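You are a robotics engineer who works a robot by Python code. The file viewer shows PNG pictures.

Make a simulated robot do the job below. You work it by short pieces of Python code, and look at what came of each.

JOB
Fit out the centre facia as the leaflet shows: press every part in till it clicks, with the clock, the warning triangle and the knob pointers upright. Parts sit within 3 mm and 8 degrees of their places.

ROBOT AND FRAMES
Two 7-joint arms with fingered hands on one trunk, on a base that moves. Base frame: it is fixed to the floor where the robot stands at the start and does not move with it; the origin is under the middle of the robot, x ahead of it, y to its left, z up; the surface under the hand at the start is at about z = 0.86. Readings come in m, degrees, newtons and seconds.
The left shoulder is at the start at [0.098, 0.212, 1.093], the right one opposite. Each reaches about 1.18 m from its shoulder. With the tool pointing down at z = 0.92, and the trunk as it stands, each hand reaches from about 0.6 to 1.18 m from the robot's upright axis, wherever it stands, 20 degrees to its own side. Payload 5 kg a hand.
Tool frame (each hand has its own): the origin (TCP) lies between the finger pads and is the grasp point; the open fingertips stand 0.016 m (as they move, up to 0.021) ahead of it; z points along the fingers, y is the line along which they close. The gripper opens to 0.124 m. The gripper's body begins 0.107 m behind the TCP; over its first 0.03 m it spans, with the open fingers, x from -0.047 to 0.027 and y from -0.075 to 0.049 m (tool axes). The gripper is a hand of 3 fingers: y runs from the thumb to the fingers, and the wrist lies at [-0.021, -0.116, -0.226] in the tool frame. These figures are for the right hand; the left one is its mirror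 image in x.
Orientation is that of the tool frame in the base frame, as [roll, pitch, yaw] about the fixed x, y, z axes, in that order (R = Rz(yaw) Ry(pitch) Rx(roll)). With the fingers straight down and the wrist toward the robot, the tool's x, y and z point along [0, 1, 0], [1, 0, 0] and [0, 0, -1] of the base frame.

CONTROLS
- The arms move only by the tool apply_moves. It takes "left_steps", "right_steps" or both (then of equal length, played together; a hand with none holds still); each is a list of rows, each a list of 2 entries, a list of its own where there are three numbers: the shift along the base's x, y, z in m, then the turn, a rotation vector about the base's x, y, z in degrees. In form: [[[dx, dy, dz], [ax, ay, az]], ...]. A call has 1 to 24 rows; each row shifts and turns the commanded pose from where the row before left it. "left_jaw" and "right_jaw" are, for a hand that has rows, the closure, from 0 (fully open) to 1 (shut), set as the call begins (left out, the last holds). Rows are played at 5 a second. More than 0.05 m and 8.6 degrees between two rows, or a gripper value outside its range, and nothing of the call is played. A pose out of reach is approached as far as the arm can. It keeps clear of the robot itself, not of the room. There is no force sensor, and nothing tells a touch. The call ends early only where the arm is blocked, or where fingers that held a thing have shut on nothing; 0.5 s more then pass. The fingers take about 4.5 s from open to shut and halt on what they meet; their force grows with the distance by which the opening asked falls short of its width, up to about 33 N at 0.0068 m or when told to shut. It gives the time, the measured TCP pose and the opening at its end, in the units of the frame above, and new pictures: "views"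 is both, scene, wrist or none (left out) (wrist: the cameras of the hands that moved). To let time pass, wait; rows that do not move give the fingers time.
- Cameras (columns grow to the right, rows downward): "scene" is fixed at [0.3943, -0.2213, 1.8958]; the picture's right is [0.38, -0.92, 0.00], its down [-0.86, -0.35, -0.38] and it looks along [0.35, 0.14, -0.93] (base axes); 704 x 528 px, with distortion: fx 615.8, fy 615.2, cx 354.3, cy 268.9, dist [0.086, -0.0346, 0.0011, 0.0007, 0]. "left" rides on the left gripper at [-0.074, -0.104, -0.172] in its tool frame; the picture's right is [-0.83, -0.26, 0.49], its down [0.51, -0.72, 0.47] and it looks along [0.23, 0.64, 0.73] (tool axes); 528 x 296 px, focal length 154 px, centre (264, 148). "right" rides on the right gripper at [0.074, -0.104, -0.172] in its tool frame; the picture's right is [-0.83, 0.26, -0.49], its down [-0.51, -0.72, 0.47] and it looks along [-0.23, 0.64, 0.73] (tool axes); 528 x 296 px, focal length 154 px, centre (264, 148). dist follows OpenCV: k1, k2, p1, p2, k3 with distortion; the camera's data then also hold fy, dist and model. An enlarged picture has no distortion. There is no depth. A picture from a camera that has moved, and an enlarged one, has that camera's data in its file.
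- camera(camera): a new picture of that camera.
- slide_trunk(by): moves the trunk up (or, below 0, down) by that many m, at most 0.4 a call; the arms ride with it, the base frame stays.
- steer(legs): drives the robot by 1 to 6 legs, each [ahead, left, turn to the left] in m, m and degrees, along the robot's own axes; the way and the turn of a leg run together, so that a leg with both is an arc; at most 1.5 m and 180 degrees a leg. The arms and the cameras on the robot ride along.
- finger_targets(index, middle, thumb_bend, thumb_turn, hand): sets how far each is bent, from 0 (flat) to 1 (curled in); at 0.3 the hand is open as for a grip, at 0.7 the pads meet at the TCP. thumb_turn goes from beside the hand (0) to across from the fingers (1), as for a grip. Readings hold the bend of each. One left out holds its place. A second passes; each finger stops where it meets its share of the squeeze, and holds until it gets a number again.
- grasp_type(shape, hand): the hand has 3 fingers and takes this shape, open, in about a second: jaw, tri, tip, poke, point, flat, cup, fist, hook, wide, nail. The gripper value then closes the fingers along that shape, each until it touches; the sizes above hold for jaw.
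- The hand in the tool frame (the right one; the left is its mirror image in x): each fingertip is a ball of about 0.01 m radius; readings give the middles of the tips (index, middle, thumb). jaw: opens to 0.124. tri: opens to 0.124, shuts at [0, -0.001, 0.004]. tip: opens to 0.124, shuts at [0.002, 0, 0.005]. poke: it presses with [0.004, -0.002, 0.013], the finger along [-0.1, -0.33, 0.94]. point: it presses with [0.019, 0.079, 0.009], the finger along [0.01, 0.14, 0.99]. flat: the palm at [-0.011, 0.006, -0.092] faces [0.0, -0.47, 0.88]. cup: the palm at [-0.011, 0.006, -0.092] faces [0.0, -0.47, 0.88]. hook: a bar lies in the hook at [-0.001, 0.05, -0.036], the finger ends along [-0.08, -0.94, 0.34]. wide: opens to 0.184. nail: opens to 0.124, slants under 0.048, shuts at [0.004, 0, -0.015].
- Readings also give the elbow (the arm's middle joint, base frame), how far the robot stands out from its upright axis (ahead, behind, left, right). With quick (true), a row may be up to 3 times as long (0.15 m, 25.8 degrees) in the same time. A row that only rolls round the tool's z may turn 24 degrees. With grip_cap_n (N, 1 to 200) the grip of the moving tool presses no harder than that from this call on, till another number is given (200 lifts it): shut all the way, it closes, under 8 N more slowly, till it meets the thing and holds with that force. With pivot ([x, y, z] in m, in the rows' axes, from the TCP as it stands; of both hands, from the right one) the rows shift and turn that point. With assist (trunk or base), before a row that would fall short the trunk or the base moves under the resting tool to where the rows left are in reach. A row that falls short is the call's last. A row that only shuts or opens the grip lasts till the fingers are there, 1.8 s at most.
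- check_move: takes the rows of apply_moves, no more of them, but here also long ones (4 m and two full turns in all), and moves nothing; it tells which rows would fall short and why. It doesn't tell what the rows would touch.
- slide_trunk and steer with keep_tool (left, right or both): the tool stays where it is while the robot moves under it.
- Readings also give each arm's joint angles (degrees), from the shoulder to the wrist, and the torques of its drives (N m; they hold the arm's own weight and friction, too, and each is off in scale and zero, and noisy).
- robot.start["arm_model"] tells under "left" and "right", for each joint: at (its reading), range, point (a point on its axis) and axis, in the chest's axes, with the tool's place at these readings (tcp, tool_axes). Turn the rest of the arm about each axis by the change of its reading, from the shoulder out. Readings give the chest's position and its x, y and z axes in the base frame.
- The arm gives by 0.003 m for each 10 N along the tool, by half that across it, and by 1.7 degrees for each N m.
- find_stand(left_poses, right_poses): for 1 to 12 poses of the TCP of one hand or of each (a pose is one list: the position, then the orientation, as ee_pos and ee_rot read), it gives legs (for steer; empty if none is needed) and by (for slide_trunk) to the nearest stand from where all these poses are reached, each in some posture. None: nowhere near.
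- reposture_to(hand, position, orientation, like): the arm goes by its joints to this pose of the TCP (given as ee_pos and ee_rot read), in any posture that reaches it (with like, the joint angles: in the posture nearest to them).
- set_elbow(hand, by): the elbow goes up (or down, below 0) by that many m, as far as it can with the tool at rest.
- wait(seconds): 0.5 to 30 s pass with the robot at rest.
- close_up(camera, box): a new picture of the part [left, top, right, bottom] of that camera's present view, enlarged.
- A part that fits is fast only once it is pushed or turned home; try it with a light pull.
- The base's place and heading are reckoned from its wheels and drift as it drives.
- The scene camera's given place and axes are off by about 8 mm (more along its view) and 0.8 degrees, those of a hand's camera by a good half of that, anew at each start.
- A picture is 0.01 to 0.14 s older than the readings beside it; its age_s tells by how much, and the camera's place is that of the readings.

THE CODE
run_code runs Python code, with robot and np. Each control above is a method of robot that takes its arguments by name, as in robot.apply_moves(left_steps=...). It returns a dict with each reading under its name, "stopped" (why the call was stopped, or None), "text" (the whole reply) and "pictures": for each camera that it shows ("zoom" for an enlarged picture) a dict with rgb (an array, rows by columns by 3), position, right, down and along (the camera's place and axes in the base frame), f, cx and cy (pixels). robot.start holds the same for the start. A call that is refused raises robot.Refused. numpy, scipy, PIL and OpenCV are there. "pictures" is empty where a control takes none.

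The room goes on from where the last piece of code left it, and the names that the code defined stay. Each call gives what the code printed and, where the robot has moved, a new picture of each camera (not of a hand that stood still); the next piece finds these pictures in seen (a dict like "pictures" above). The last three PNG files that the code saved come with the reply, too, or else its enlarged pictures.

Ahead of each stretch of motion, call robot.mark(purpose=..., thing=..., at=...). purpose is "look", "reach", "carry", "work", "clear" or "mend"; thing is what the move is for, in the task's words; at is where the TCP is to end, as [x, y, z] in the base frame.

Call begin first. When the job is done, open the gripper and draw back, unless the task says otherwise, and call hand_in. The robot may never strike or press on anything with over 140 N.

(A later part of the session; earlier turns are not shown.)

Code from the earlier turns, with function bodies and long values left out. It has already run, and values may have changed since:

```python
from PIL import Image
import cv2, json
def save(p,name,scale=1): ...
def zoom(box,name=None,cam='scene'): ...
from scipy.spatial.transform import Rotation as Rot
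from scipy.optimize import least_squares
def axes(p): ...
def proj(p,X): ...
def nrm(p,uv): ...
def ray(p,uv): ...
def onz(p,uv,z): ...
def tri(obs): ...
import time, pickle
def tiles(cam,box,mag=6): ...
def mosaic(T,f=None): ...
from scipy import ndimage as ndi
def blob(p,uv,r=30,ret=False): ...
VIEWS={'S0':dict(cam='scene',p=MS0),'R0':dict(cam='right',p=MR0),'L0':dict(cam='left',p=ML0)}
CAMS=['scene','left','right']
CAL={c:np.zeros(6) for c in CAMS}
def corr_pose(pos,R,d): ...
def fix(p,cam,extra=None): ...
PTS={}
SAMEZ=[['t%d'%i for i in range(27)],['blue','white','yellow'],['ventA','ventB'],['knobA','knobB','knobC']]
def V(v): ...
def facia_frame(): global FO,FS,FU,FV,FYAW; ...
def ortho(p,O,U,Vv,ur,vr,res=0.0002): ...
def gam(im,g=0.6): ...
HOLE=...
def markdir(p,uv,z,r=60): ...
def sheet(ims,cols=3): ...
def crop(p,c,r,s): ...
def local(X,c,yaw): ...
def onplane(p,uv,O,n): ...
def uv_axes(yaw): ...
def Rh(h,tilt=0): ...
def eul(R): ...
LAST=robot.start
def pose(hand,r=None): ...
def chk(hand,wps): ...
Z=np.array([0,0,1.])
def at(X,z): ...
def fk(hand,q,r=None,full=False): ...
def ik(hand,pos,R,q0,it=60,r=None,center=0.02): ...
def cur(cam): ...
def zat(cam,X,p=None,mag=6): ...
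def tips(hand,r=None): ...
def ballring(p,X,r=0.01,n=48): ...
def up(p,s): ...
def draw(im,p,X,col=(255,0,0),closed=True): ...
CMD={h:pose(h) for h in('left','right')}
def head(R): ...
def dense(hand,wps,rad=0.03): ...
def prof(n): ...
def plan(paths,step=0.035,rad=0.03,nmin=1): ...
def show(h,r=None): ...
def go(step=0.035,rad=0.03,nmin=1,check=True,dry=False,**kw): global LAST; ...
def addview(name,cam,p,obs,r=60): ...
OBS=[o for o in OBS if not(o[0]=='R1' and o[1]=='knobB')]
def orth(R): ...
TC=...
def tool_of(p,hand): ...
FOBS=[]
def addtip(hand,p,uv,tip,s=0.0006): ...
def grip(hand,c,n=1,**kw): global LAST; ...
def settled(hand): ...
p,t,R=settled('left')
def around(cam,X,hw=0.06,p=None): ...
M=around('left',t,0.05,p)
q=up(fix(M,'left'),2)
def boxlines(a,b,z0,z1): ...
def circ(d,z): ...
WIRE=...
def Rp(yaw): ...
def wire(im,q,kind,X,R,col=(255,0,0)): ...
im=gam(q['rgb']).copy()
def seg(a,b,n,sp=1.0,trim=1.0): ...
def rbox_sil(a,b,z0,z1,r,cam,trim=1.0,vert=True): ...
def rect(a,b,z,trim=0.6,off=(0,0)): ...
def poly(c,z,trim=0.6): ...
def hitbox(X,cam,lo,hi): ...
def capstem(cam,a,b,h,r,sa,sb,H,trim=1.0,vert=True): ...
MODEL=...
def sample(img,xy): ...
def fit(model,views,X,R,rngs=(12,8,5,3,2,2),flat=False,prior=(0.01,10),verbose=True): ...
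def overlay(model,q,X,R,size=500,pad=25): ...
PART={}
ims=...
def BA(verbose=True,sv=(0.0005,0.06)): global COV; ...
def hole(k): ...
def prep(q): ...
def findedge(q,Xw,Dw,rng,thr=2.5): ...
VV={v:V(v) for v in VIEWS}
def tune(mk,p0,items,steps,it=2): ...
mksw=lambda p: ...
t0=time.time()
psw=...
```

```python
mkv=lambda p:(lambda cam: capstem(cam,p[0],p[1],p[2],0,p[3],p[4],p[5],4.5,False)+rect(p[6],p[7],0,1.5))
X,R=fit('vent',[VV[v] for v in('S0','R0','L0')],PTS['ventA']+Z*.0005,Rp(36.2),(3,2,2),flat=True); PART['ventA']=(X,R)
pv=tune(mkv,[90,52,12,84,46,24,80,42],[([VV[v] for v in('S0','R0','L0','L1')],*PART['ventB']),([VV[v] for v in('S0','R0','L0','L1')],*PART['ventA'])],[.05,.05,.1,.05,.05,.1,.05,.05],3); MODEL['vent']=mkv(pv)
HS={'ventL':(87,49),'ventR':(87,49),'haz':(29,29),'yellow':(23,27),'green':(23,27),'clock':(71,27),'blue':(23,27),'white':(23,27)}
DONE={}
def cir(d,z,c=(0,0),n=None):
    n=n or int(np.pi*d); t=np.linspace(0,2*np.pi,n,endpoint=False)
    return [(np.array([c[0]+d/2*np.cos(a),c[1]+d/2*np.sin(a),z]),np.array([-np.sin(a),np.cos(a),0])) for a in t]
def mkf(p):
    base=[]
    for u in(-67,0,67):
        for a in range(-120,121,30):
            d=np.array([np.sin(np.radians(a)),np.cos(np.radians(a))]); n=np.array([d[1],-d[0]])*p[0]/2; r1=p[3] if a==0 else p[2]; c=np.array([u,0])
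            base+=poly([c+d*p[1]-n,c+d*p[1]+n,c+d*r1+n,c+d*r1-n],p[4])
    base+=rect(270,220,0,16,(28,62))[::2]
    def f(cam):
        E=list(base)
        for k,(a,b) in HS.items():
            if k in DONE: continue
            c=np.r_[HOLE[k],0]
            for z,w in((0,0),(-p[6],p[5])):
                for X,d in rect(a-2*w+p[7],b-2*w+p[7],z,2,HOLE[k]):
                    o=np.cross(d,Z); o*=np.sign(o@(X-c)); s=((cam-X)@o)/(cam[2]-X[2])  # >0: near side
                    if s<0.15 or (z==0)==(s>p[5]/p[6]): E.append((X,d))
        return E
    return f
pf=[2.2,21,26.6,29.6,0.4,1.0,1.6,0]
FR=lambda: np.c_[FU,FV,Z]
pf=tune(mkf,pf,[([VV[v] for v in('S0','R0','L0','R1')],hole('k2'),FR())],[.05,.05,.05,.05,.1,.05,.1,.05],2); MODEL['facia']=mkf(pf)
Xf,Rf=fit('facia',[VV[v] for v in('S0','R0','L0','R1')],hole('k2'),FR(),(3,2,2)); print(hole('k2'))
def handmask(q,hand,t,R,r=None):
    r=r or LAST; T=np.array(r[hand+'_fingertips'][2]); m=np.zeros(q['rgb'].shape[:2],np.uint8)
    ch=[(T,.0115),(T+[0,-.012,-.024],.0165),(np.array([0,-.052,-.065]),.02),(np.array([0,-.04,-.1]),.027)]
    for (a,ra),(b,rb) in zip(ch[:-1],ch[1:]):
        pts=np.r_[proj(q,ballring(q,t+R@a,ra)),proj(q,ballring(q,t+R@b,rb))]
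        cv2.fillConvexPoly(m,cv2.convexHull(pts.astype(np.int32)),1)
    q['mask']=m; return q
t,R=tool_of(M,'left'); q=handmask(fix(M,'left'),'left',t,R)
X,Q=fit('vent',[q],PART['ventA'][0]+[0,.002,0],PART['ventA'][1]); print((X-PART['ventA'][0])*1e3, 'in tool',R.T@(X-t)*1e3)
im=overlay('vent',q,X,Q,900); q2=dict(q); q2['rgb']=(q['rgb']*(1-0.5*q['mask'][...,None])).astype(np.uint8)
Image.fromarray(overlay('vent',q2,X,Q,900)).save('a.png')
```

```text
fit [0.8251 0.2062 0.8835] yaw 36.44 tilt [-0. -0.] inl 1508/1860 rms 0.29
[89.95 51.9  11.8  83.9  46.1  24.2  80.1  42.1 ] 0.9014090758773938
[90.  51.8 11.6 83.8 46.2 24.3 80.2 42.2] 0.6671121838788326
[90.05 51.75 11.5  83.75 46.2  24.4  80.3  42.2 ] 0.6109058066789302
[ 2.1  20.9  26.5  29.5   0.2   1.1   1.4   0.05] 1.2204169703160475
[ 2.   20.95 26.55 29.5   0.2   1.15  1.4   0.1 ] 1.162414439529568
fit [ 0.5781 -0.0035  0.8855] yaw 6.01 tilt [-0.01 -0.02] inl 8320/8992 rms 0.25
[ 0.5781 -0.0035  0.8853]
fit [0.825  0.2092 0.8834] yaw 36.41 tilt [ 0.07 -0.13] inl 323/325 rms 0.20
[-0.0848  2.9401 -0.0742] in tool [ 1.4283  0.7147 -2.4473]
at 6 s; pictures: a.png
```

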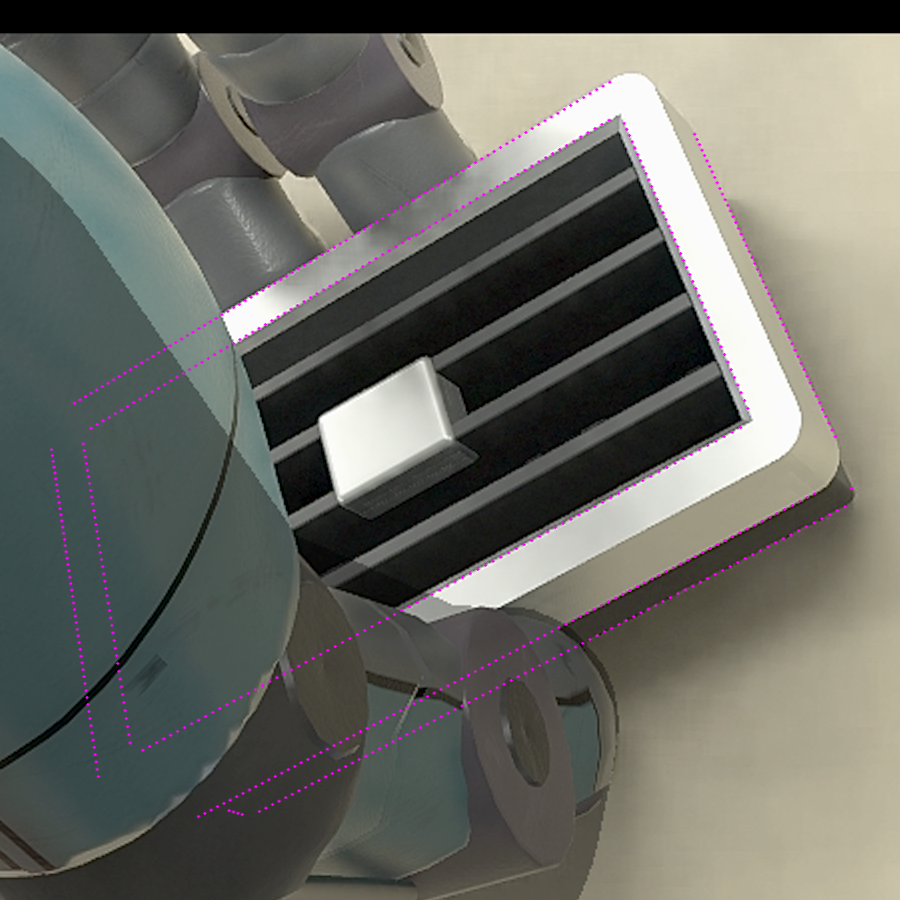

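```python
FX,FRm=Xf.copy(),Rp(head(Rf))
def hole(k): return FX+FRm@np.r_[HOLE[k],0]*1e-3
def handmask(q,hand,t,R,r=None):
    r=r or LAST; T=np.array(r[hand+'_fingertips'][2]); m=np.zeros(q['rgb'].shape[:2],np.uint8)
    ch=[(T,.0115),(T+[0,-.012,-.024],.0165),(np.array([0,-.050,-.065]),.02),(np.array([0,-.04,-.09]),.029),(np.array([0,-.02,-.11]),.03)]
    for (a,ra),(b,rb) in zip(ch[:-1],ch[1:]):
        pts=np.r_[proj(q,ballring(q,t+R@a,ra)),proj(q,ballring(q,t+R@b,rb))]
        cv2.fillConvexPoly(m,cv2.convexHull(pts.astype(np.int32)),1)
    q['mask']=m; return q
INH={}
INH['left']=(R.T@(X-t),R.T@Q)
def tool_for(hand,Xp,Rpart):
    x,Q=INH[hand]; R=Rpart@Q.T; return Xp-R@x,R
tp,tR=tool_for('left',hole('ventR')+Z*0.031,FRm); print(tp,head(tR))
robot.mark(purpose='carry',thing='air vent',at=tp.tolist())
c,C=CMD['left']
go(left=[(c+Z*0.06,C),([0.745,0.06,0.945],Rh(18)),(tp+Z*0.025,tR),(tp,tR)],step=0.035)
def look(hand,box=None):
    p=cur(hand); box=box or ([205,95,400,296] if hand=='left' else [128,95,323,296])
    M=mosaic(tiles(hand,box)); t,R=tool_of(M,hand); q=handmask(fix(M,hand),hand,t,R); return M,q,t,R
M,q,t,R=look('left',[120,100,370,296]); save(M,'a.png'); settled('left');
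```

```text
[ 0.7202 -0.0986  0.9141] 5.967697198594553
left t 9.2 pos [ 0.7212 -0.0997  0.913 ] head 6.1 err mm [ 1.  -1.1 -1.1] deg [-0.26  0.05  0.13] open 0.0453 stopped None
   tips [[-8.3, 31.3, 5.2], [16.2, 31.6, 4.6], [0.0, -35.8, 3.1]] bend [0.56, 0.56, 0.55, 1.0]
   q [122.9, 20.6, -80.9, 109.6, -127.4, 99.5, -91.2] tau [34.49, 0.79, 12.51, 1.22, -0.85, -0.15, 0.07]
left settled [ 0.7208 -0.0993  0.9133] err mm [ 0.7 -0.7 -0.8] deg [-0.2   0.26  0.12]
at 9 s; pictures: scene, left, a.png
```

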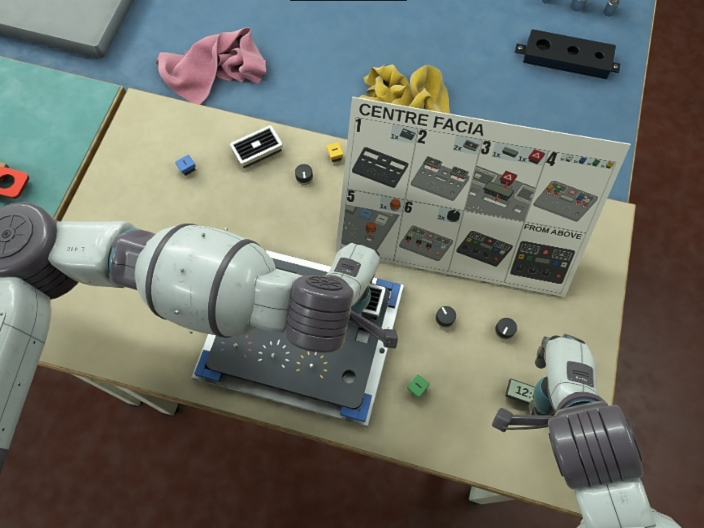

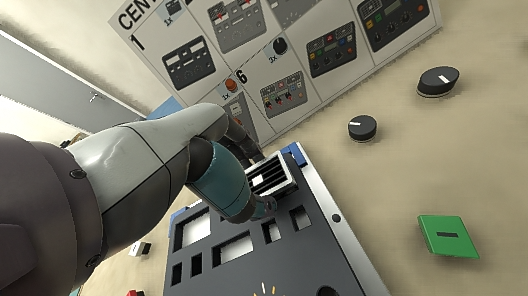

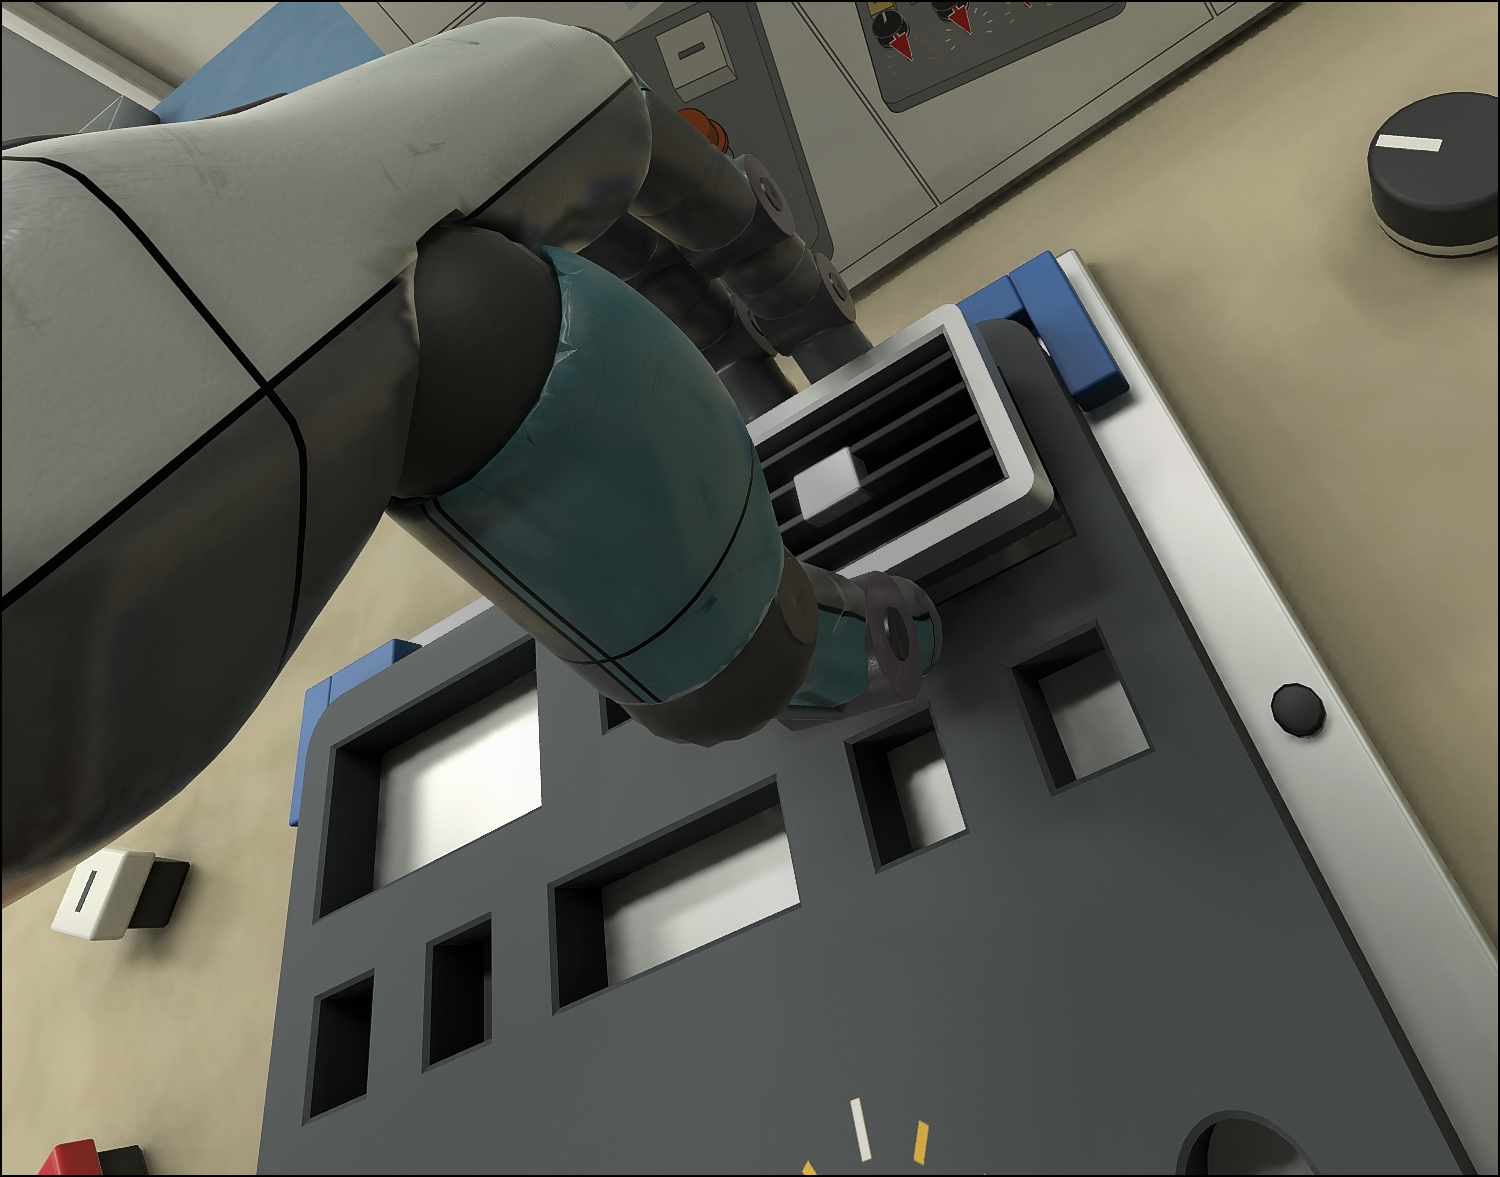

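```python
BODY=nrm(M,[(-900,300),(0,135),(280,85),(520,10),(640,50),(660,160),(600,250),(400,500),(290,690),(150,810),(0,910),(-900,1300)])
DIM={'vent':(90,52,24),'sw':(26,30,24),'haz':(32,32,24),'clock':(74,30,24),'knob':(30,30,20),'lighter':(24,24,32)}
def addmask(q,pts): cv2.fillConvexPoly(q['mask'],cv2.convexHull(np.array(pts).astype(np.int32)),1)
def boxpts(kind,X,R,g=1):
    a,b,h=DIM[kind]; return X+np.array([[i*(a/2+g),j*(b/2+g),k] for i in(-1,1) for j in(-1,1) for k in(0,-h)])@R.T/1e3
def measure(hand,kind,key,M,X0=None,fn='b.png',rngs=(8,5,3,2,2),upd=True,prior=(0.01,10)):
    t,R=tool_of(M,hand); q=handmask(fix(M,hand),hand,t,R)
    b=BODY*[1 if hand=='left' else -1,1]*q['f']+[q['cx'],q['cy']]; cv2.fillPoly(q['mask'],[b.astype(np.int32)],1)
    x,Q=INH[hand]; X,Q=X0 or (t+R@x,R@Q)
    X,Q=fit(kind,[q],X,Q,rngs,prior=prior)
    if upd:
        print(' in tool',(R.T@(X-t)*1e3).round(2),'slip',((R.T@(X-t)-x)*1e3).round(2)); INH[hand]=(R.T@(X-t),R.T@Q)
    q2=dict(q); q2['mask']=q['mask'].copy(); addmask(q2,proj(q,boxpts(kind,X,Q)))
    T=np.array(LAST[hand+'_fingertips']); addmask(q2,np.concatenate([proj(q,ballring(q,t+R@(T[i]+o),.011)) for i in(0,1) for o in([0,0,0],[0,.02,-.06])]))
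    for k,kd in DONE.items():
        a,b_,h=DIM[kd]; top={'vent':12,'knob':21,'lighter':19}.get(kd,10.5)
        addmask(q2,proj(q,hole(k)+np.array([[i*(a/2+1),j*(b_/2+1),z] for i in(-1,1) for j in(-1,1) for z in(0,top)])@FRm.T/1e3))
    Xf,Rf=fit('facia',[q2],FX,FRm,(10,6,4,3,2,2)); H=Xf+Rf@np.r_[HOLE[key],0]*1e-3
    top=Rf.T@(X-H)*1e3; bot=Rf.T@(X-Q[:,2]*DIM[kind][2]/1e3-H)*1e3; rv=np.degrees(Rot.from_matrix(Rf.T@Q).as_rotvec())
    print(' hole seen - model mm',((H-hole(key))*1e3).round(2)); print(' REL top',top.round(2),'bottom',bot.round(2),'rot',rv.round(2))
    if fn: Image.fromarray(overlay(kind,q,X,Q,800,50)).save(fn)
    return dict(top=top,bot=bot,rv=rv,X=X,Q=Q,H=H,Rf=Rf,q=q,t=t,R=R)
m=measure('left','vent','ventR',M)
```

```text
fit [ 0.7213 -0.0977  0.9157] yaw 6.12 tilt [0.26 0.85] inl 319/320 rms 0.20
 in tool [ 1.5   0.66 -2.36] slip [ 0.07 -0.05  0.08]
fit [ 0.5774 -0.0032  0.8862] yaw 6.05 tilt [0.21 0.05] inl 1185/1192 rms 0.20
 hole seen - model mm [-0.68  0.33  0.2 ]
 REL top [ 1.11  1.06 29.95] bottom [1.44 1.01 5.95] rot [-0.13 -0.79  0.07]
at 9 s; pictures: b.png
```

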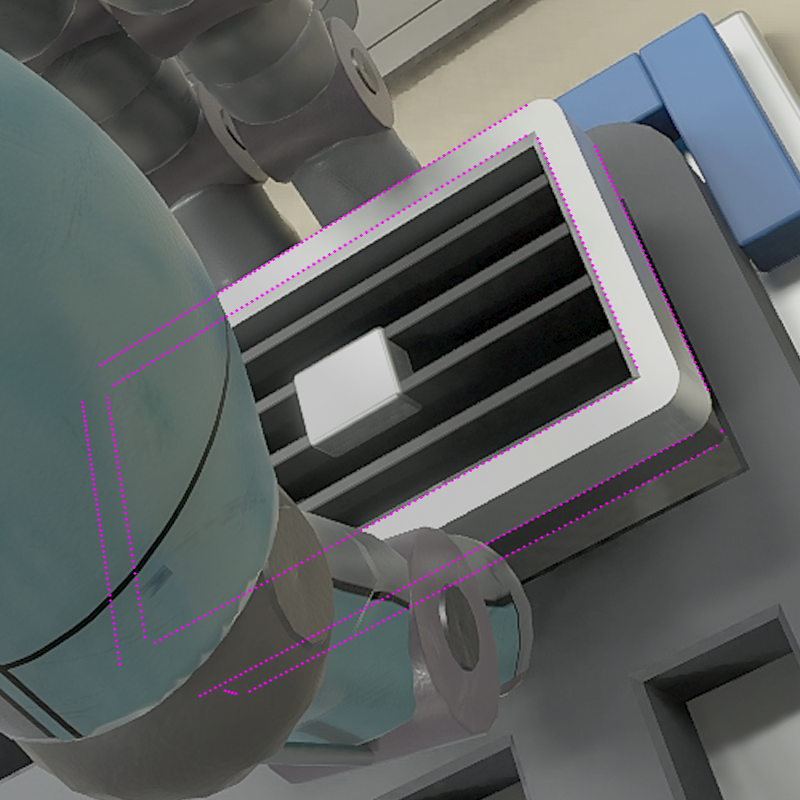

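```python
def corrected(hand,m,kind,zb,rot=(1,1,1)):
    # commanded tool pose that brings the part's bottom centre over the hole at height zb (mm)
    c,C=CMD[hand]; dR=Rot.from_rotvec(-FRm@np.radians(m['rv']*np.array(rot))).as_matrix()
    b=m['X']-m['Q'][:,2]*DIM[kind][2]/1e3-m['t']
    d=FRm@(np.array([0,0,zb])-m['bot'])/1e3
    return c+d+b-dR@b, dR@C
tp,tR=corrected('left',m,'vent',1.2)
robot.mark(purpose='carry',thing='air vent',at=(tp-Z*.007).tolist())
go(left=[(tp,tR)],nmin=2)
LB=[160,135,350,296]; RB=[178,135,368,296]
M=look('left',LB)[0]; settled('left'); m=measure('left','vent','ventR',M)
```

```text
left t 10.1 pos [ 0.7182 -0.097   0.9096] head 6.1 err mm [-0.8  0.5  0.3] deg [0.05 0.02 0.2 ] open 0.0453 stopped None
   tips [[-8.3, 31.3, 5.2], [16.2, 31.6, 4.6], [0.0, -35.8, 3.1]] bend [0.56, 0.56, 0.55, 1.0]
   q [123.0, 20.5, -81.6, 109.8, -127.7, 100.1, -91.1] tau [33.6, 0.92, 12.8, 0.62, -0.84, -0.16, 0.11]
left settled [ 0.7187 -0.0965  0.908 ] err mm [-0.3  1.  -1.3] deg [0.1  0.11 0.19]
fit [ 0.7193 -0.0949  0.9101] yaw 6.08 tilt [-0.06 -0.2 ] inl 308/315 rms 0.17
 in tool [ 1.55  0.81 -2.11] slip [0.05 0.15 0.25]
fit [ 0.5774 -0.0048  0.8884] yaw 6.08 tilt [0.25 0.29] inl 748/953 rms 0.39
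 hole seen - model mm [-0.64 -1.15  2.72]
 REL top [-3.22 -0.53 21.88] bottom [-3.42 -0.38 -2.12] rot [ 0.35  0.46 -0.  ]
at 10 s; pictures: scene, left, b.png
```

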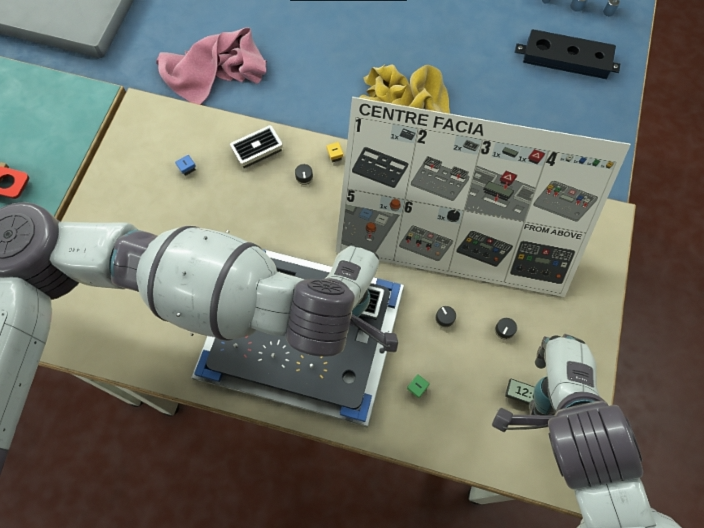

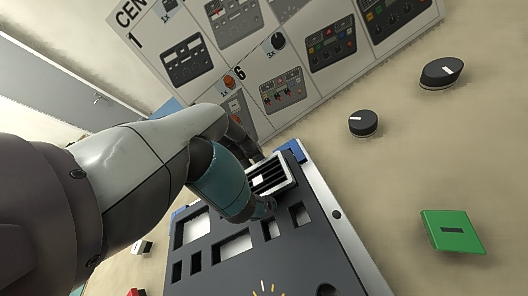

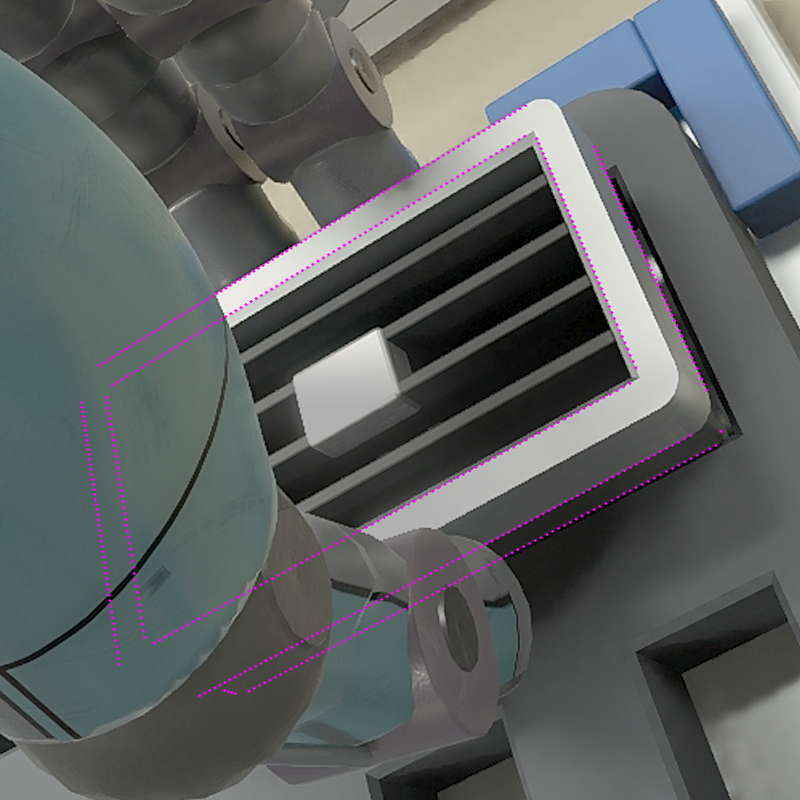

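```python
_rng=np.random.default_rng(0)
def mfit(model,views,X,R,rngs=(8,5,3,2,2),n=10,sd=0.0012,good=0.97,verbose=True,**kw):
    best=None
    for i in range(n):
        X0=(X if best is None or i%2 else best[1])+(_rng.normal(size=3)*sd if i else 0)
        a,b=fit(model,views,X0,R,rngs,verbose=False,**kw); sc=fit.inl.sum()
        if best is None or sc>best[0]: best=(sc,a,b,len(fit.inl))
        if best[0]/max(best[3],1)>good: break
    return fit(model,views,best[1],best[2],(2,2),verbose=verbose,**kw)
def measure(hand,kind,key,M,X0=None,fn='b.png',rngs=(8,5,3,2,2),upd=True,prior=(0.01,10),**kw):
    t,R=tool_of(M,hand); q=handmask(fix(M,hand),hand,t,R)
    b=BODY*[1 if hand=='left' else -1,1]*q['f']+[q['cx'],q['cy']]; cv2.fillPoly(q['mask'],[b.astype(np.int32)],1)
    x,Q=INH[hand]; X,Q=X0 or (t+R@x,R@Q)
    X,Q=mfit(kind,[q],X,Q,rngs,prior=prior,**kw)
    if upd:
        print(' in tool',(R.T@(X-t)*1e3).round(2),'slip',((R.T@(X-t)-x)*1e3).round(2)); INH[hand]=(R.T@(X-t),R.T@Q)
    if fn: Image.fromarray(overlay(kind,q,X,Q,700,50)).save(fn)
    if key is None: return dict(X=X,Q=Q,q=q,t=t,R=R)
    q2=dict(q); q2['mask']=q['mask'].copy(); addmask(q2,proj(q,boxpts(kind,X,Q)))
    T=np.array(LAST[hand+'_fingertips']); addmask(q2,np.concatenate([proj(q,ballring(q,t+R@(T[i]+o),.011)) for i in(0,1) for o in([0,0,0],[0,.02,-.06])]))
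    for k,kd in DONE.items():
        a,b_,h=DIM[kd]; top={'vent':12,'knob':21,'lighter':19}.get(kd,10.5)
        addmask(q2,proj(q,hole(k)+np.array([[i*(a/2+1),j*(b_/2+1),z] for i in(-1,1) for j in(-1,1) for z in(0,top)])@FRm.T/1e3))
    Xf,Rf=mfit('facia',[q2],FX,FRm,(10,6,4,3,2)); H=Xf+Rf@np.r_[HOLE[key],0]*1e-3
    top=Rf.T@(X-H)*1e3; bot=Rf.T@(X-Q[:,2]*DIM[kind][2]/1e3-H)*1e3; rv=np.degrees(Rot.from_matrix(Rf.T@Q).as_rotvec())
    print(' hole seen - model mm',((H-hole(key))*1e3).round(2)); print(' REL top',top.round(2),'bottom',bot.round(2),'rot',rv.round(2))
    return dict(top=top,bot=bot,rv=rv,X=X,Q=Q,H=H,Rf=Rf,q=q,t=t,R=R)
m=measure('left','vent','ventR',M)
```

```text
fit [ 0.7193 -0.0949  0.9101] yaw 6.08 tilt [-0.06 -0.2 ] inl 308/315 rms 0.17
 in tool [ 1.55  0.81 -2.11] slip [0. 0. 0.]
fit [ 0.5778 -0.0022  0.886 ] yaw 6.04 tilt [0.12 0.02] inl 1097/1099 rms 0.20
 hole seen - model mm [-0.32  1.29  0.2 ]
 REL top [-0.92 -1.05 24.38] bottom [-1.01 -0.97  0.38] rot [0.2  0.2  0.04]
at 10 s; pictures: b.png
```

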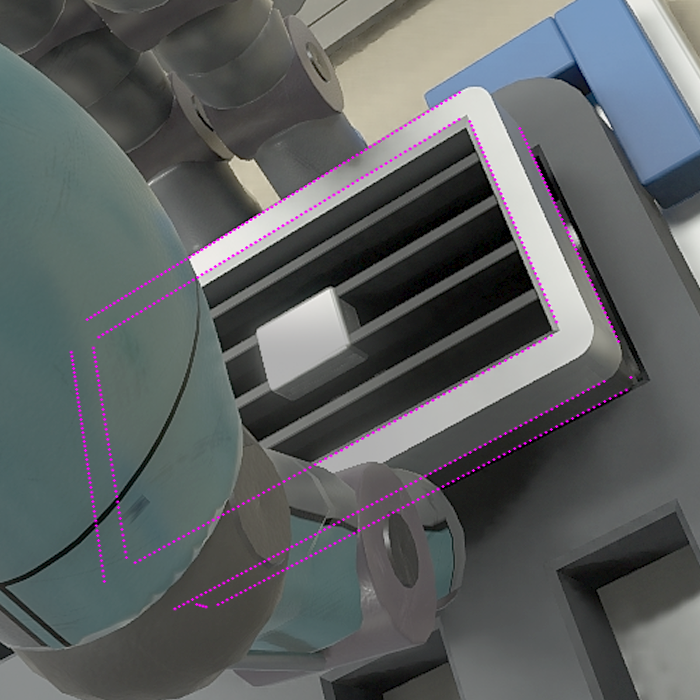

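```python
def corrected(hand,m,kind,zb,g=1.0,rot=(1,1,1)):
    c,C=CMD[hand]; dR=Rot.from_rotvec(-FRm@np.radians(m['rv']*np.array(rot)*g)).as_matrix()
    b=m['X']-m['Q'][:,2]*DIM[kind][2]/1e3-m['t']
    d=FRm@((np.array([0,0,zb])-m['bot'])*[g,g,1])/1e3
    return c+d+b-dR@b, dR@C
tp,tR=corrected('left',m,'vent',-5.5,0.55)
robot.mark(purpose='carry',thing='air vent',at=tp.tolist())
go(left=[(at(tp,CMD['left'][0][2]-.001),tR),(tp,tR)],nmin=3)
M=look('left',LB)[0]; settled('left'); m=measure('left','vent','ventR',M)
```

```text
left t 11.0 pos [ 0.7187 -0.0965  0.9043] head 6.1 err mm [-0.9  1.5  0.9] deg [ 0.19 -0.18  0.22] open 0.0453 stopped None
   tips [[-9.2, 31.2, 5.6], [16.2, 31.6, 4.6], [0.5, -35.8, 2.0]] bend [0.56, 0.56, 0.55, 1.0]
   q [122.7, 20.6, -81.9, 109.9, -128.2, 99.7, -90.9] tau [32.41, 0.06, 10.67, 0.82, -0.07, 0.23, -0.08]
left settled [ 0.7191 -0.0965  0.9032] err mm [-0.5  1.4 -0.3] deg [ 0.16 -0.02  0.11]
fit [ 0.7209 -0.0946  0.9036] yaw 5.69 tilt [-1.    0.09] inl 270/310 rms 0.14
 in tool [ 1.7   1.93 -0.46] slip [0.15 1.12 1.65]
fit [ 0.5776 -0.0018  0.8859] yaw 5.91 tilt [0.19 0.05] inl 1098/1102 rms 0.21
 hole seen - model mm [-0.72  1.4  -0.01]
 REL top [-0.9   0.95 18.11] bottom [-0.83  1.44 -5.88] rot [ 1.18 -0.15 -0.22]
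at 11 s; pictures: scene, left, b.png
```

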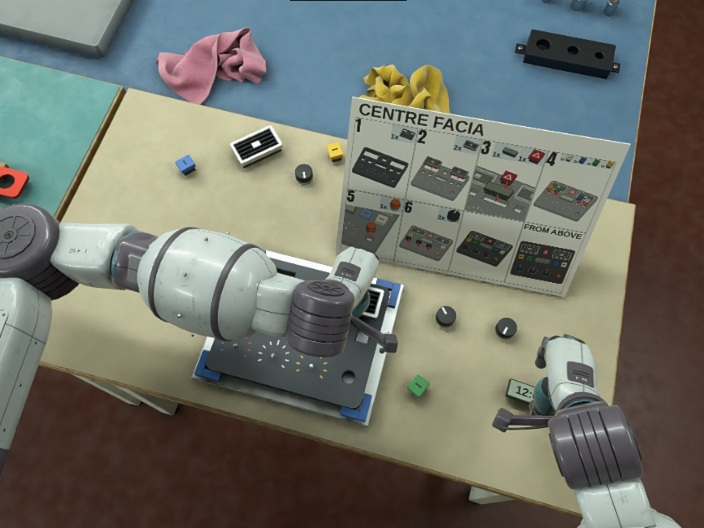

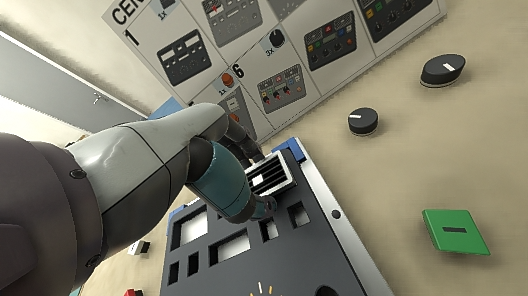

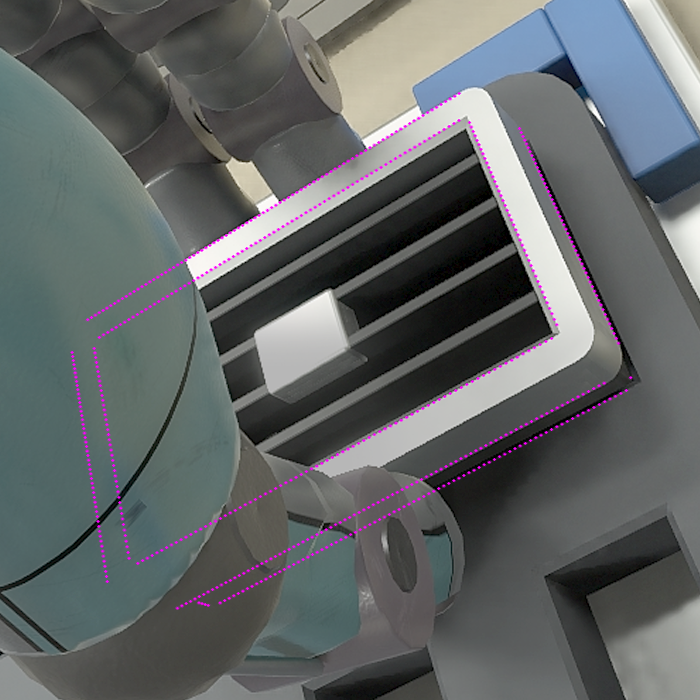

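```python
def jaw(w): return float(np.clip(0.42+(0.0703-w)/0.1206,0,1))
MODEL['vent_cap']=lambda cam: rbox_sil(pv[0],pv[1],0,-pv[2],0,cam,4.5,False)+rect(pv[6],pv[7],0,1.5); DIM['vent_cap']=DIM['vent']
MODEL['sw_cap']=lambda cam: rbox_sil(psw[0],psw[1],0,-psw[2],psw[3],cam)+rect(psw[8],psw[9],psw[7]); DIM['sw_cap']=DIM['sw']
m=measure('left','vent_cap','ventR',M,fn=None)
c,C=CMD['left']; H=hole('ventR'); tp=H+Z*(0.020+0.017)-Rh(6)[:,0]*0.002
robot.mark(purpose='work',thing='air vent',at=tp.tolist())
grip('left',jaw(0.056))
go(left=[(tp,Rh(6))],step=0.012)
M=look('left',LB)[0]; settled('left')
m=measure('left','vent_cap','ventR',M,X0=(H+Z*0.016,FRm),upd=False,rngs=(14,8,5,3,2),sd=0.002)
```

```text
fit [ 0.7198 -0.0952  0.9055] yaw 5.91 tilt [ 0.02 -0.15] inl 283/285 rms 0.13
 in tool [ 1.33  0.78 -2.37] slip [-0.37 -1.15 -1.91]
fit [ 0.5776 -0.0018  0.8859] yaw 5.91 tilt [0.19 0.05] inl 1098/1102 rms 0.21
 hole seen - model mm [-0.72  1.4  -0.01]
 REL top [-0.5  -0.22 20.02] bottom [-0.58 -0.14 -3.98] rot [0.19 0.18 0.01]
left t 12.4 pos [ 0.7185 -0.0956  0.9036] head 6.1 err mm [-1.1  2.4  0.2] deg [ 0.18 -0.08  0.22] open 0.059 stopped None
   tips [[-9.0, 38.1, 4.9], [15.8, 38.0, 4.0], [0.0, -42.4, 2.9]] bend [0.51, 0.52, 0.51, 1.0]
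   q [122.7, 20.6, -81.9, 109.9, -128.1, 99.8, -91.0] tau [34.08, 0.7, 10.41, 0.75, -0.54, 0.1, 0.06]
left t 13.3 pos [ 0.7182 -0.0978  0.922 ] head 6.1 err mm [-2.7  1.2 -0.5] deg [0.17 0.32 0.1 ] open 0.0577 stopped None
   tips [[-8.1, 37.9, 5.5], [15.8, 38.0, 4.0], [-0.2, -39.9, 3.4]] bend [0.51, 0.52, 0.51, 1.0]
   q [123.6, 20.4, -80.6, 109.5, -126.5, 100.2, -91.4] tau [35.22, -0.26, 11.47, 0.92, -0.82, -0.07, -0.03]
left settled [ 0.7195 -0.0993  0.9208] err mm [-1.4 -0.3 -1.8] deg [0.16 0.27 0.05]
fit [ 0.731 -0.093  0.894] yaw 6.23 tilt [-8.11 -1.49] inl 265/293 rms 0.24
fit [ 0.578  -0.003   0.8858] yaw 5.97 tilt [ 0.1  -0.03] inl 1124/1125 rms 0.20
 hole seen - model mm [-0.19  0.39 -0.05]
 REL top [-2.57 10.81  8.55] bottom [ -2.82  14.29 -15.2 ] rot [8.34 0.58 0.31]
at 13 s; pictures: scene, left, b.png
```

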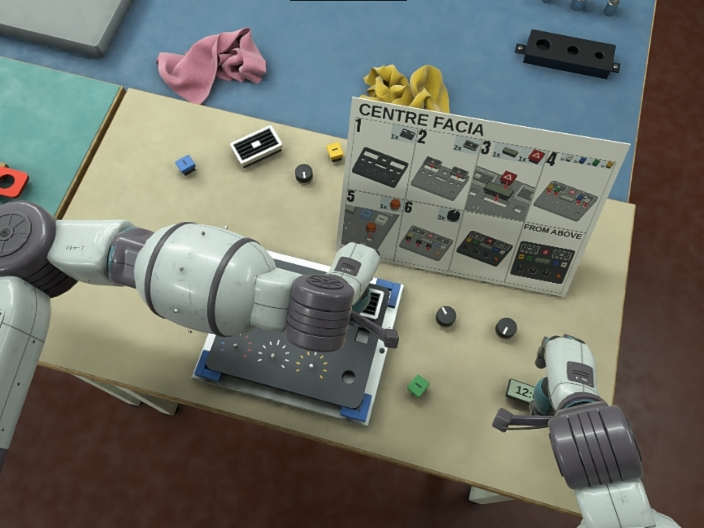

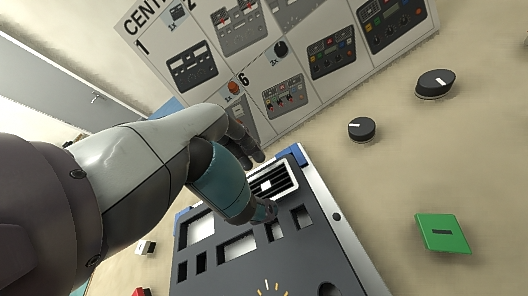

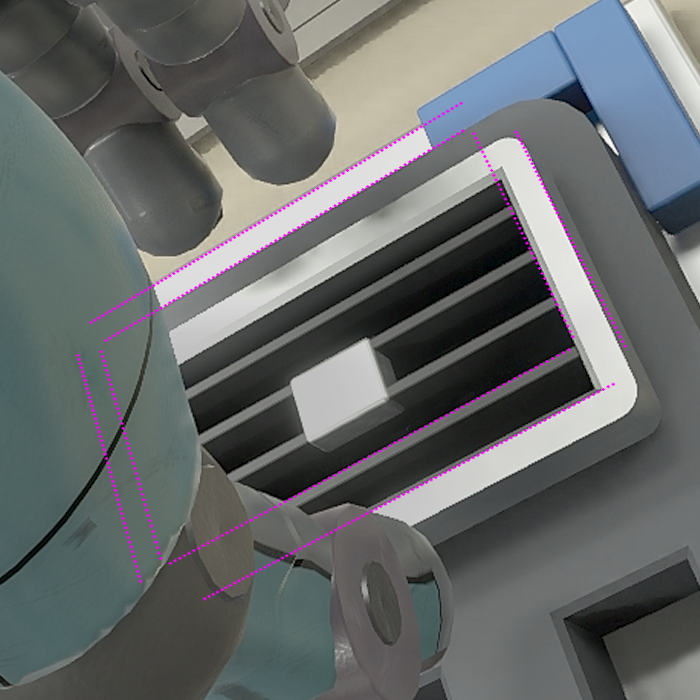

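```python
TOP={'vent':12,'knob':21,'lighter':19}
def masked(hand,M):
    t,R=tool_of(M,hand); q=handmask(fix(M,hand),hand,t,R)
    b=BODY*[1 if hand=='left' else -1,1]*q['f']+[q['cx'],q['cy']]; cv2.fillPoly(q['mask'],[b.astype(np.int32)],1); return q,t,R
def escore(model,q,X,R):
    E=MODEL[model]((q['position']-X)@R*1e3); P=X+np.array([e[0] for e in E])@R.T/1e3; T=np.array([e[1] for e in E])@R.T
    m,n,ok=findedge(q,P,T,4); r=((proj(q,P)-m)*n).sum(1); return (np.exp(-0.5*(r/2)**2)*ok).sum()
def seated(hand,kind,key,M,zr=(9,25),fn='b.png',yaw=0):
    if hand=='scene': q=fix(M,'scene'); q['mask']=np.zeros(q['rgb'].shape[:2],np.uint8)
    else: q,t,R=masked(hand,M)
    prep(q); q2=dict(q); q2['mask']=q['mask'].copy()
    for k,kd in list(DONE.items())+[(key,kind.split('_')[0])]:
        a,b_,h=DIM[kd]; top=TOP.get(kd,10.5)+(5 if k==key else 0)
        addmask(q2,proj(q,hole(k)+np.array([[i*(a/2+1),j*(b_/2+1),z] for i in(-1,1) for j in(-1,1) for z in(0,top)])@FRm.T/1e3))
    Xf,Rf=mfit('facia',[q2],FX,FRm,(10,6,4,3,2),prior=(0.0002,0.02) if hand=='scene' else (0.01,10)); H=Xf+Rf@np.r_[HOLE[key],0]*1e-3
    R0=Rf@Rot.from_euler('z',yaw,degrees=True).as_matrix()
    zs=np.arange(zr[0],zr[1],0.25); sc=np.array([escore(kind,q,H+Rf[:,2]*z/1e3,R0) for z in zs]); z=zs[sc.argmax()]
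    X,Q=mfit(kind,[q],H+Rf[:,2]*z/1e3,R0,(5,3,2),sd=0.0004,good=0.93,prior=(0.002,3))
    top=Rf.T@(X-H)*1e3; rv=np.degrees(Rot.from_matrix(Rf.T@Q).as_rotvec()); print(' SEATED',key,'scan z',z,'top',top.round(2),'rot',rv.round(2))
    if fn: Image.fromarray(overlay(kind,q,X,Q,700,50)).save(fn)
    return dict(top=top,rv=rv,X=X,Q=Q,H=H)
s=seated('left','vent_cap','ventR',M)
```

```text
fit [ 0.578  -0.0029  0.8858] yaw 5.97 tilt [ 0.16 -0.06] inl 1161/1165 rms 0.21
fit [ 0.7203 -0.0965  0.8978] yaw 6.12 tilt [-0.16 -0.34] inl 308/308 rms 0.16
 SEATED ventR scan z 12.25 top [-0.19 -0.26 12.53] rot [0.34 0.24 0.15]
at 13 s; pictures: b.png
```

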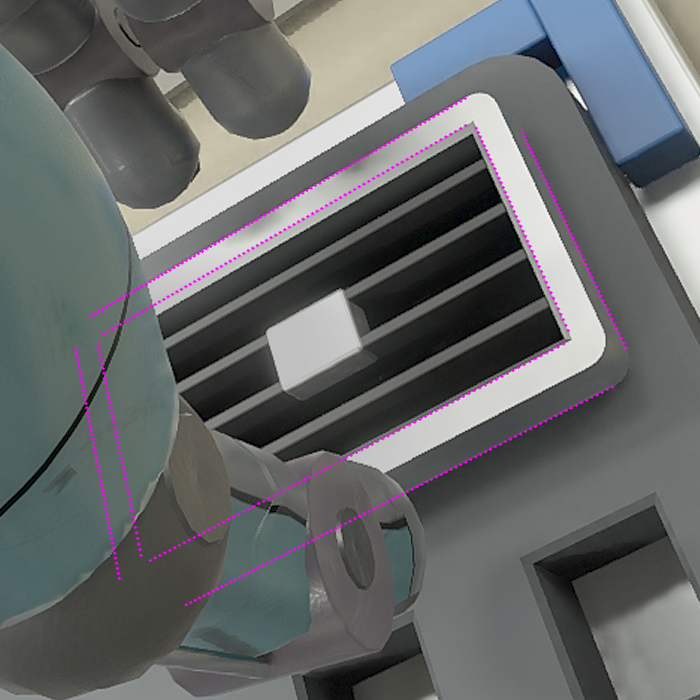

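```python
def force(hand,r,r0):
    p,Q,P,A=fk(hand,r[hand+'_joint angles'],r,True); J=np.cross(A,p+Q[:,2]*0.012-P)
    dt=np.array(r[hand+'_joint torques'])-np.array(r0[hand+'_joint torques']); w=1/np.array([1.2,1,1,.8,.25,.25,.2])
    F=np.linalg.lstsq(J*w[:,None],dt*w,rcond=None)[0]; print('   force on world N',F.round(1)); return F
H=hole('ventR'); c,C=CMD['left']
robot.mark(purpose='work',thing='air vent',at=at(c,H[2]+0.0122+0.014-0.010).tolist())
r0=grip('left',jaw(0.027))
r=go(left=[(at(c,H[2]+0.0122+0.014-0.005),C)],step=0.006,grip_cap_n=200); force('left',r,r0)
M=look('left',LB)[0]; settled('left'); s=seated('left','vent_cap','ventR',M)
```

```text
left t 14.6 pos [ 0.7184 -0.0976  0.9222] head 6.1 err mm [-2.5  1.4 -0.3] deg [0.18 0.22 0.1 ] open 0.028 stopped None
   tips [[-8.5, 22.6, 4.6], [16.0, 22.9, 4.2], [0.2, -24.9, 2.6]] bend [0.61, 0.62, 0.61, 1.0]
   q [123.6, 20.4, -80.6, 109.5, -126.5, 100.2, -91.4] tau [34.81, -0.16, 12.06, 1.5, -0.83, -0.11, 0.02]
left t 15.7 pos [ 0.7198 -0.0983  0.9155] head 6.1 err mm [-1.1  0.7  8.8] deg [-0.27 -0.33  0.1 ] open 0.029 stopped None
   tips [[-8.5, 22.6, 4.6], [16.0, 22.9, 4.2], [0.2, -24.9, 2.6]] bend [0.62, 0.62, 0.61, 1.0]
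   q [123.0, 20.6, -81.1, 109.6, -127.5, 99.4, -91.0] tau [26.3, 0.84, 5.62, 1.01, 0.39, -0.06, -0.4]
   force on world N [  1.3  -0.2 -13.4]
left settled [ 0.7203 -0.0993  0.9122] err mm [-0.6 -0.3  5.5] deg [-0.31 -0.05  0.06]
fit [ 0.5779 -0.0029  0.8845] yaw 5.93 tilt [0.25 0.1 ] inl 1228/1232 rms 0.19
fit [ 0.7204 -0.0966  0.8951] yaw 6.06 tilt [-0.12 -0.19] inl 254/264 rms 0.16
 SEATED ventR scan z 11.0 top [-0.07  0.   11.06] rot [0.4  0.25 0.13]
at 16 s; pictures: scene, left, b.png
```

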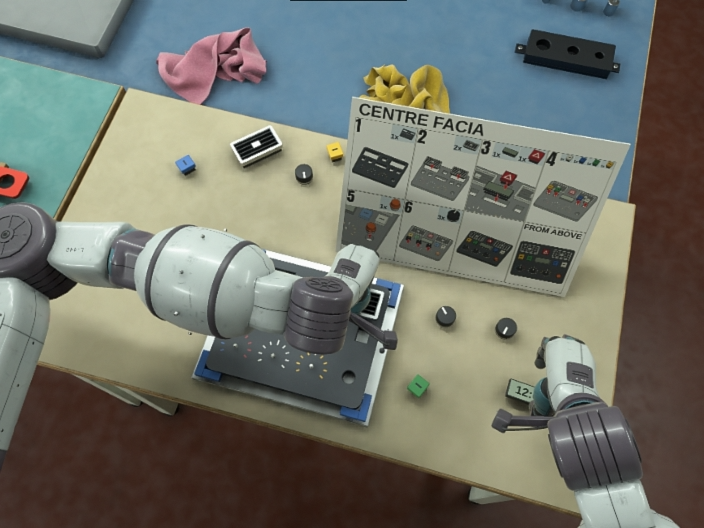

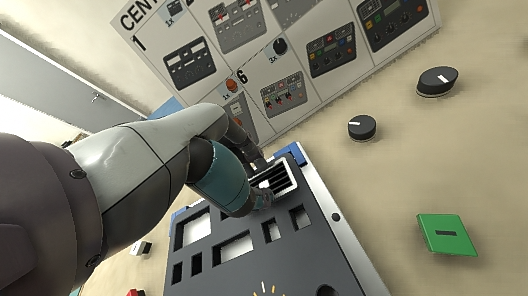

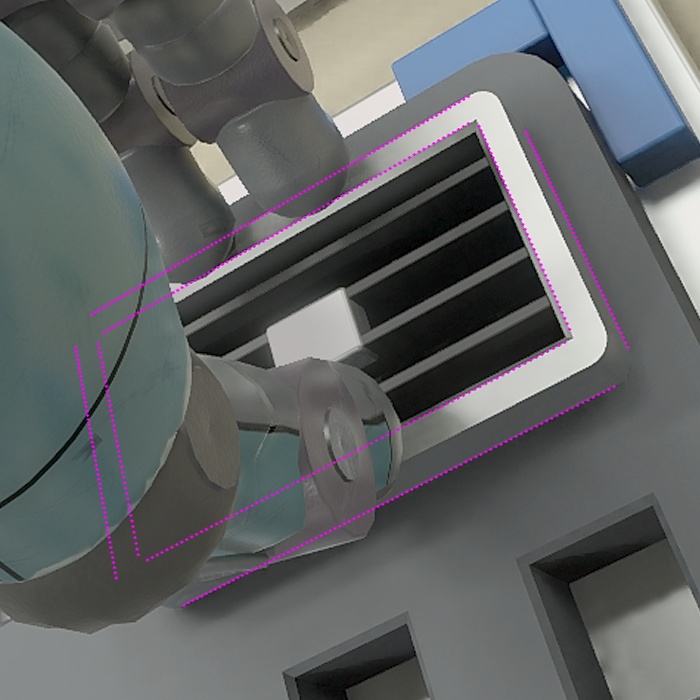

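```python
c,C=CMD['left']
robot.mark(purpose='work',thing='air vent',at=at(c,H[2]+0.021).tolist())
go(left=[(at(c,H[2]+0.031),C)],step=0.012)
grip('left',jaw(0.057))
go(left=[(at(c,H[2]+0.017),C)],step=0.012)
r0=grip('left',1,grip_cap_n=10)
M=look('left',LB)[0]; settled('left'); s=seated('left','vent_cap','ventR',M,fn='a.png')
r=go(left=[(at(c,H[2]+0.0205),C)],nmin=2); force('left',r,r0)
M=look('left',LB)[0]; settled('left'); s=seated('left','vent_cap','ventR',M)
```

```text
left t 16.4 pos [ 0.7189 -0.0987  0.9165] head 6.1 err mm [-2.   0.3 -0. ] deg [0.09 0.11 0.1 ] open 0.0261 stopped None
   tips [[-8.5, 22.6, 4.6], [16.0, 22.9, 4.2], [0.0, -24.3, 4.1]] bend [0.61, 0.62, 0.62, 1.0]
   q [123.3, 20.5, -81.0, 109.5, -126.9, 99.8, -91.2] tau [34.36, 0.09, 10.72, 1.29, -0.58, -0.1, 0.11]
left t 17.6 pos [ 0.719  -0.0988  0.9166] head 6.1 err mm [-1.9  0.2  0.1] deg [0.09 0.11 0.1 ] open 0.0561 stopped None
   tips [[-9.0, 38.2, 5.0], [15.5, 39.2, 4.8], [0.6, -38.1, 3.0]] bend [0.51, 0.51, 0.54, 1.0]
   q [123.4, 20.5, -81.0, 109.5, -126.9, 99.8, -91.2] tau [34.1, -0.2, 10.91, 1.33, -0.8, -0.25, 0.11]
left t 18.5 pos [ 0.719  -0.0985  0.9039] head 6.1 err mm [-1.9  0.5  1.4] deg [0.09 0.11 0.1 ] open 0.0569 stopped None
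   tips [[-9.0, 38.2, 5.0], [15.2, 39.0, 3.7], [0.3, -40.5, 4.0]] bend [0.51, 0.51, 0.53, 1.0]
   q [122.6, 20.6, -81.7, 109.5, -127.8, 99.1, -90.9] tau [32.49, 0.25, 10.01, 1.74, -0.34, -0.17, 0.05]
left t 20.0 pos [ 0.7186 -0.0986  0.904 ] head 6.0 err mm [-2.3  0.4  1.5] deg [0.16 0.42 0.  ] open 0.0498 stopped None
   tips [[-8.9, 36.1, 4.5], [14.6, 32.6, 4.3], [-0.7, -35.7, 3.4]] bend [0.53, 0.56, 0.54, 1.0]
   q [122.6, 20.6, -81.7, 109.4, -127.6, 99.1, -90.9] tau [32.06, -0.14, 10.0, 1.32, -0.53, -0.1, -0.12]
left settled [ 0.7196 -0.0988  0.9026] err mm [-1.3  0.3  0. ] deg [-0.01  0.56  0.14]
fit [ 0.577  -0.0027  0.8857] yaw 6.03 tilt [0.19 0.06] inl 1096/1104 rms 0.21
fit [ 0.7197 -0.0961  0.8964] yaw 6.17 tilt [-0.17 -0.17] inl 275/277 rms 0.16
 SEATED ventR scan z 11.25 top [-0.08  0.03 11.05] rot [0.38 0.18 0.14]
left t 20.9 pos [ 0.7203 -0.0982  0.9068] head 6.1 err mm [-0.6  0.8  0.8] deg [0.08 0.21 0.1 ] open 0.0471 stopped None
   tips [[-8.8, 33.3, 5.8], [16.5, 33.5, 5.3], [-0.3, -34.5, 3.1]] bend [0.55, 0.55, 0.54, 1.0]
   q [122.7, 20.6, -81.6, 109.7, -127.6, 99.3, -90.9] tau [34.63, 1.07, 11.75, 1.81, -0.85, -0.19, 0.05]
   force on world N [-0.2  0.3  3.8]
left settled [ 0.7192 -0.0972  0.9053] err mm [-1.8  1.9 -0.8] deg [0.17 0.23 0.05]
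fit [ 0.5774 -0.0016  0.8863] yaw 6.22 tilt [ 0.12 -0.05] inl 1115/1123 rms 0.21
fit [ 0.7203 -0.0945  0.8991] yaw 6.50 tilt [ 0.07 -0.25] inl 263/266 rms 0.16
 SEATED ventR scan z 13.25 top [-0.16 -0.07 13.2 ] rot [0.08 0.19 0.27]
at 21 s; pictures: scene, left, a.png, b.png
```

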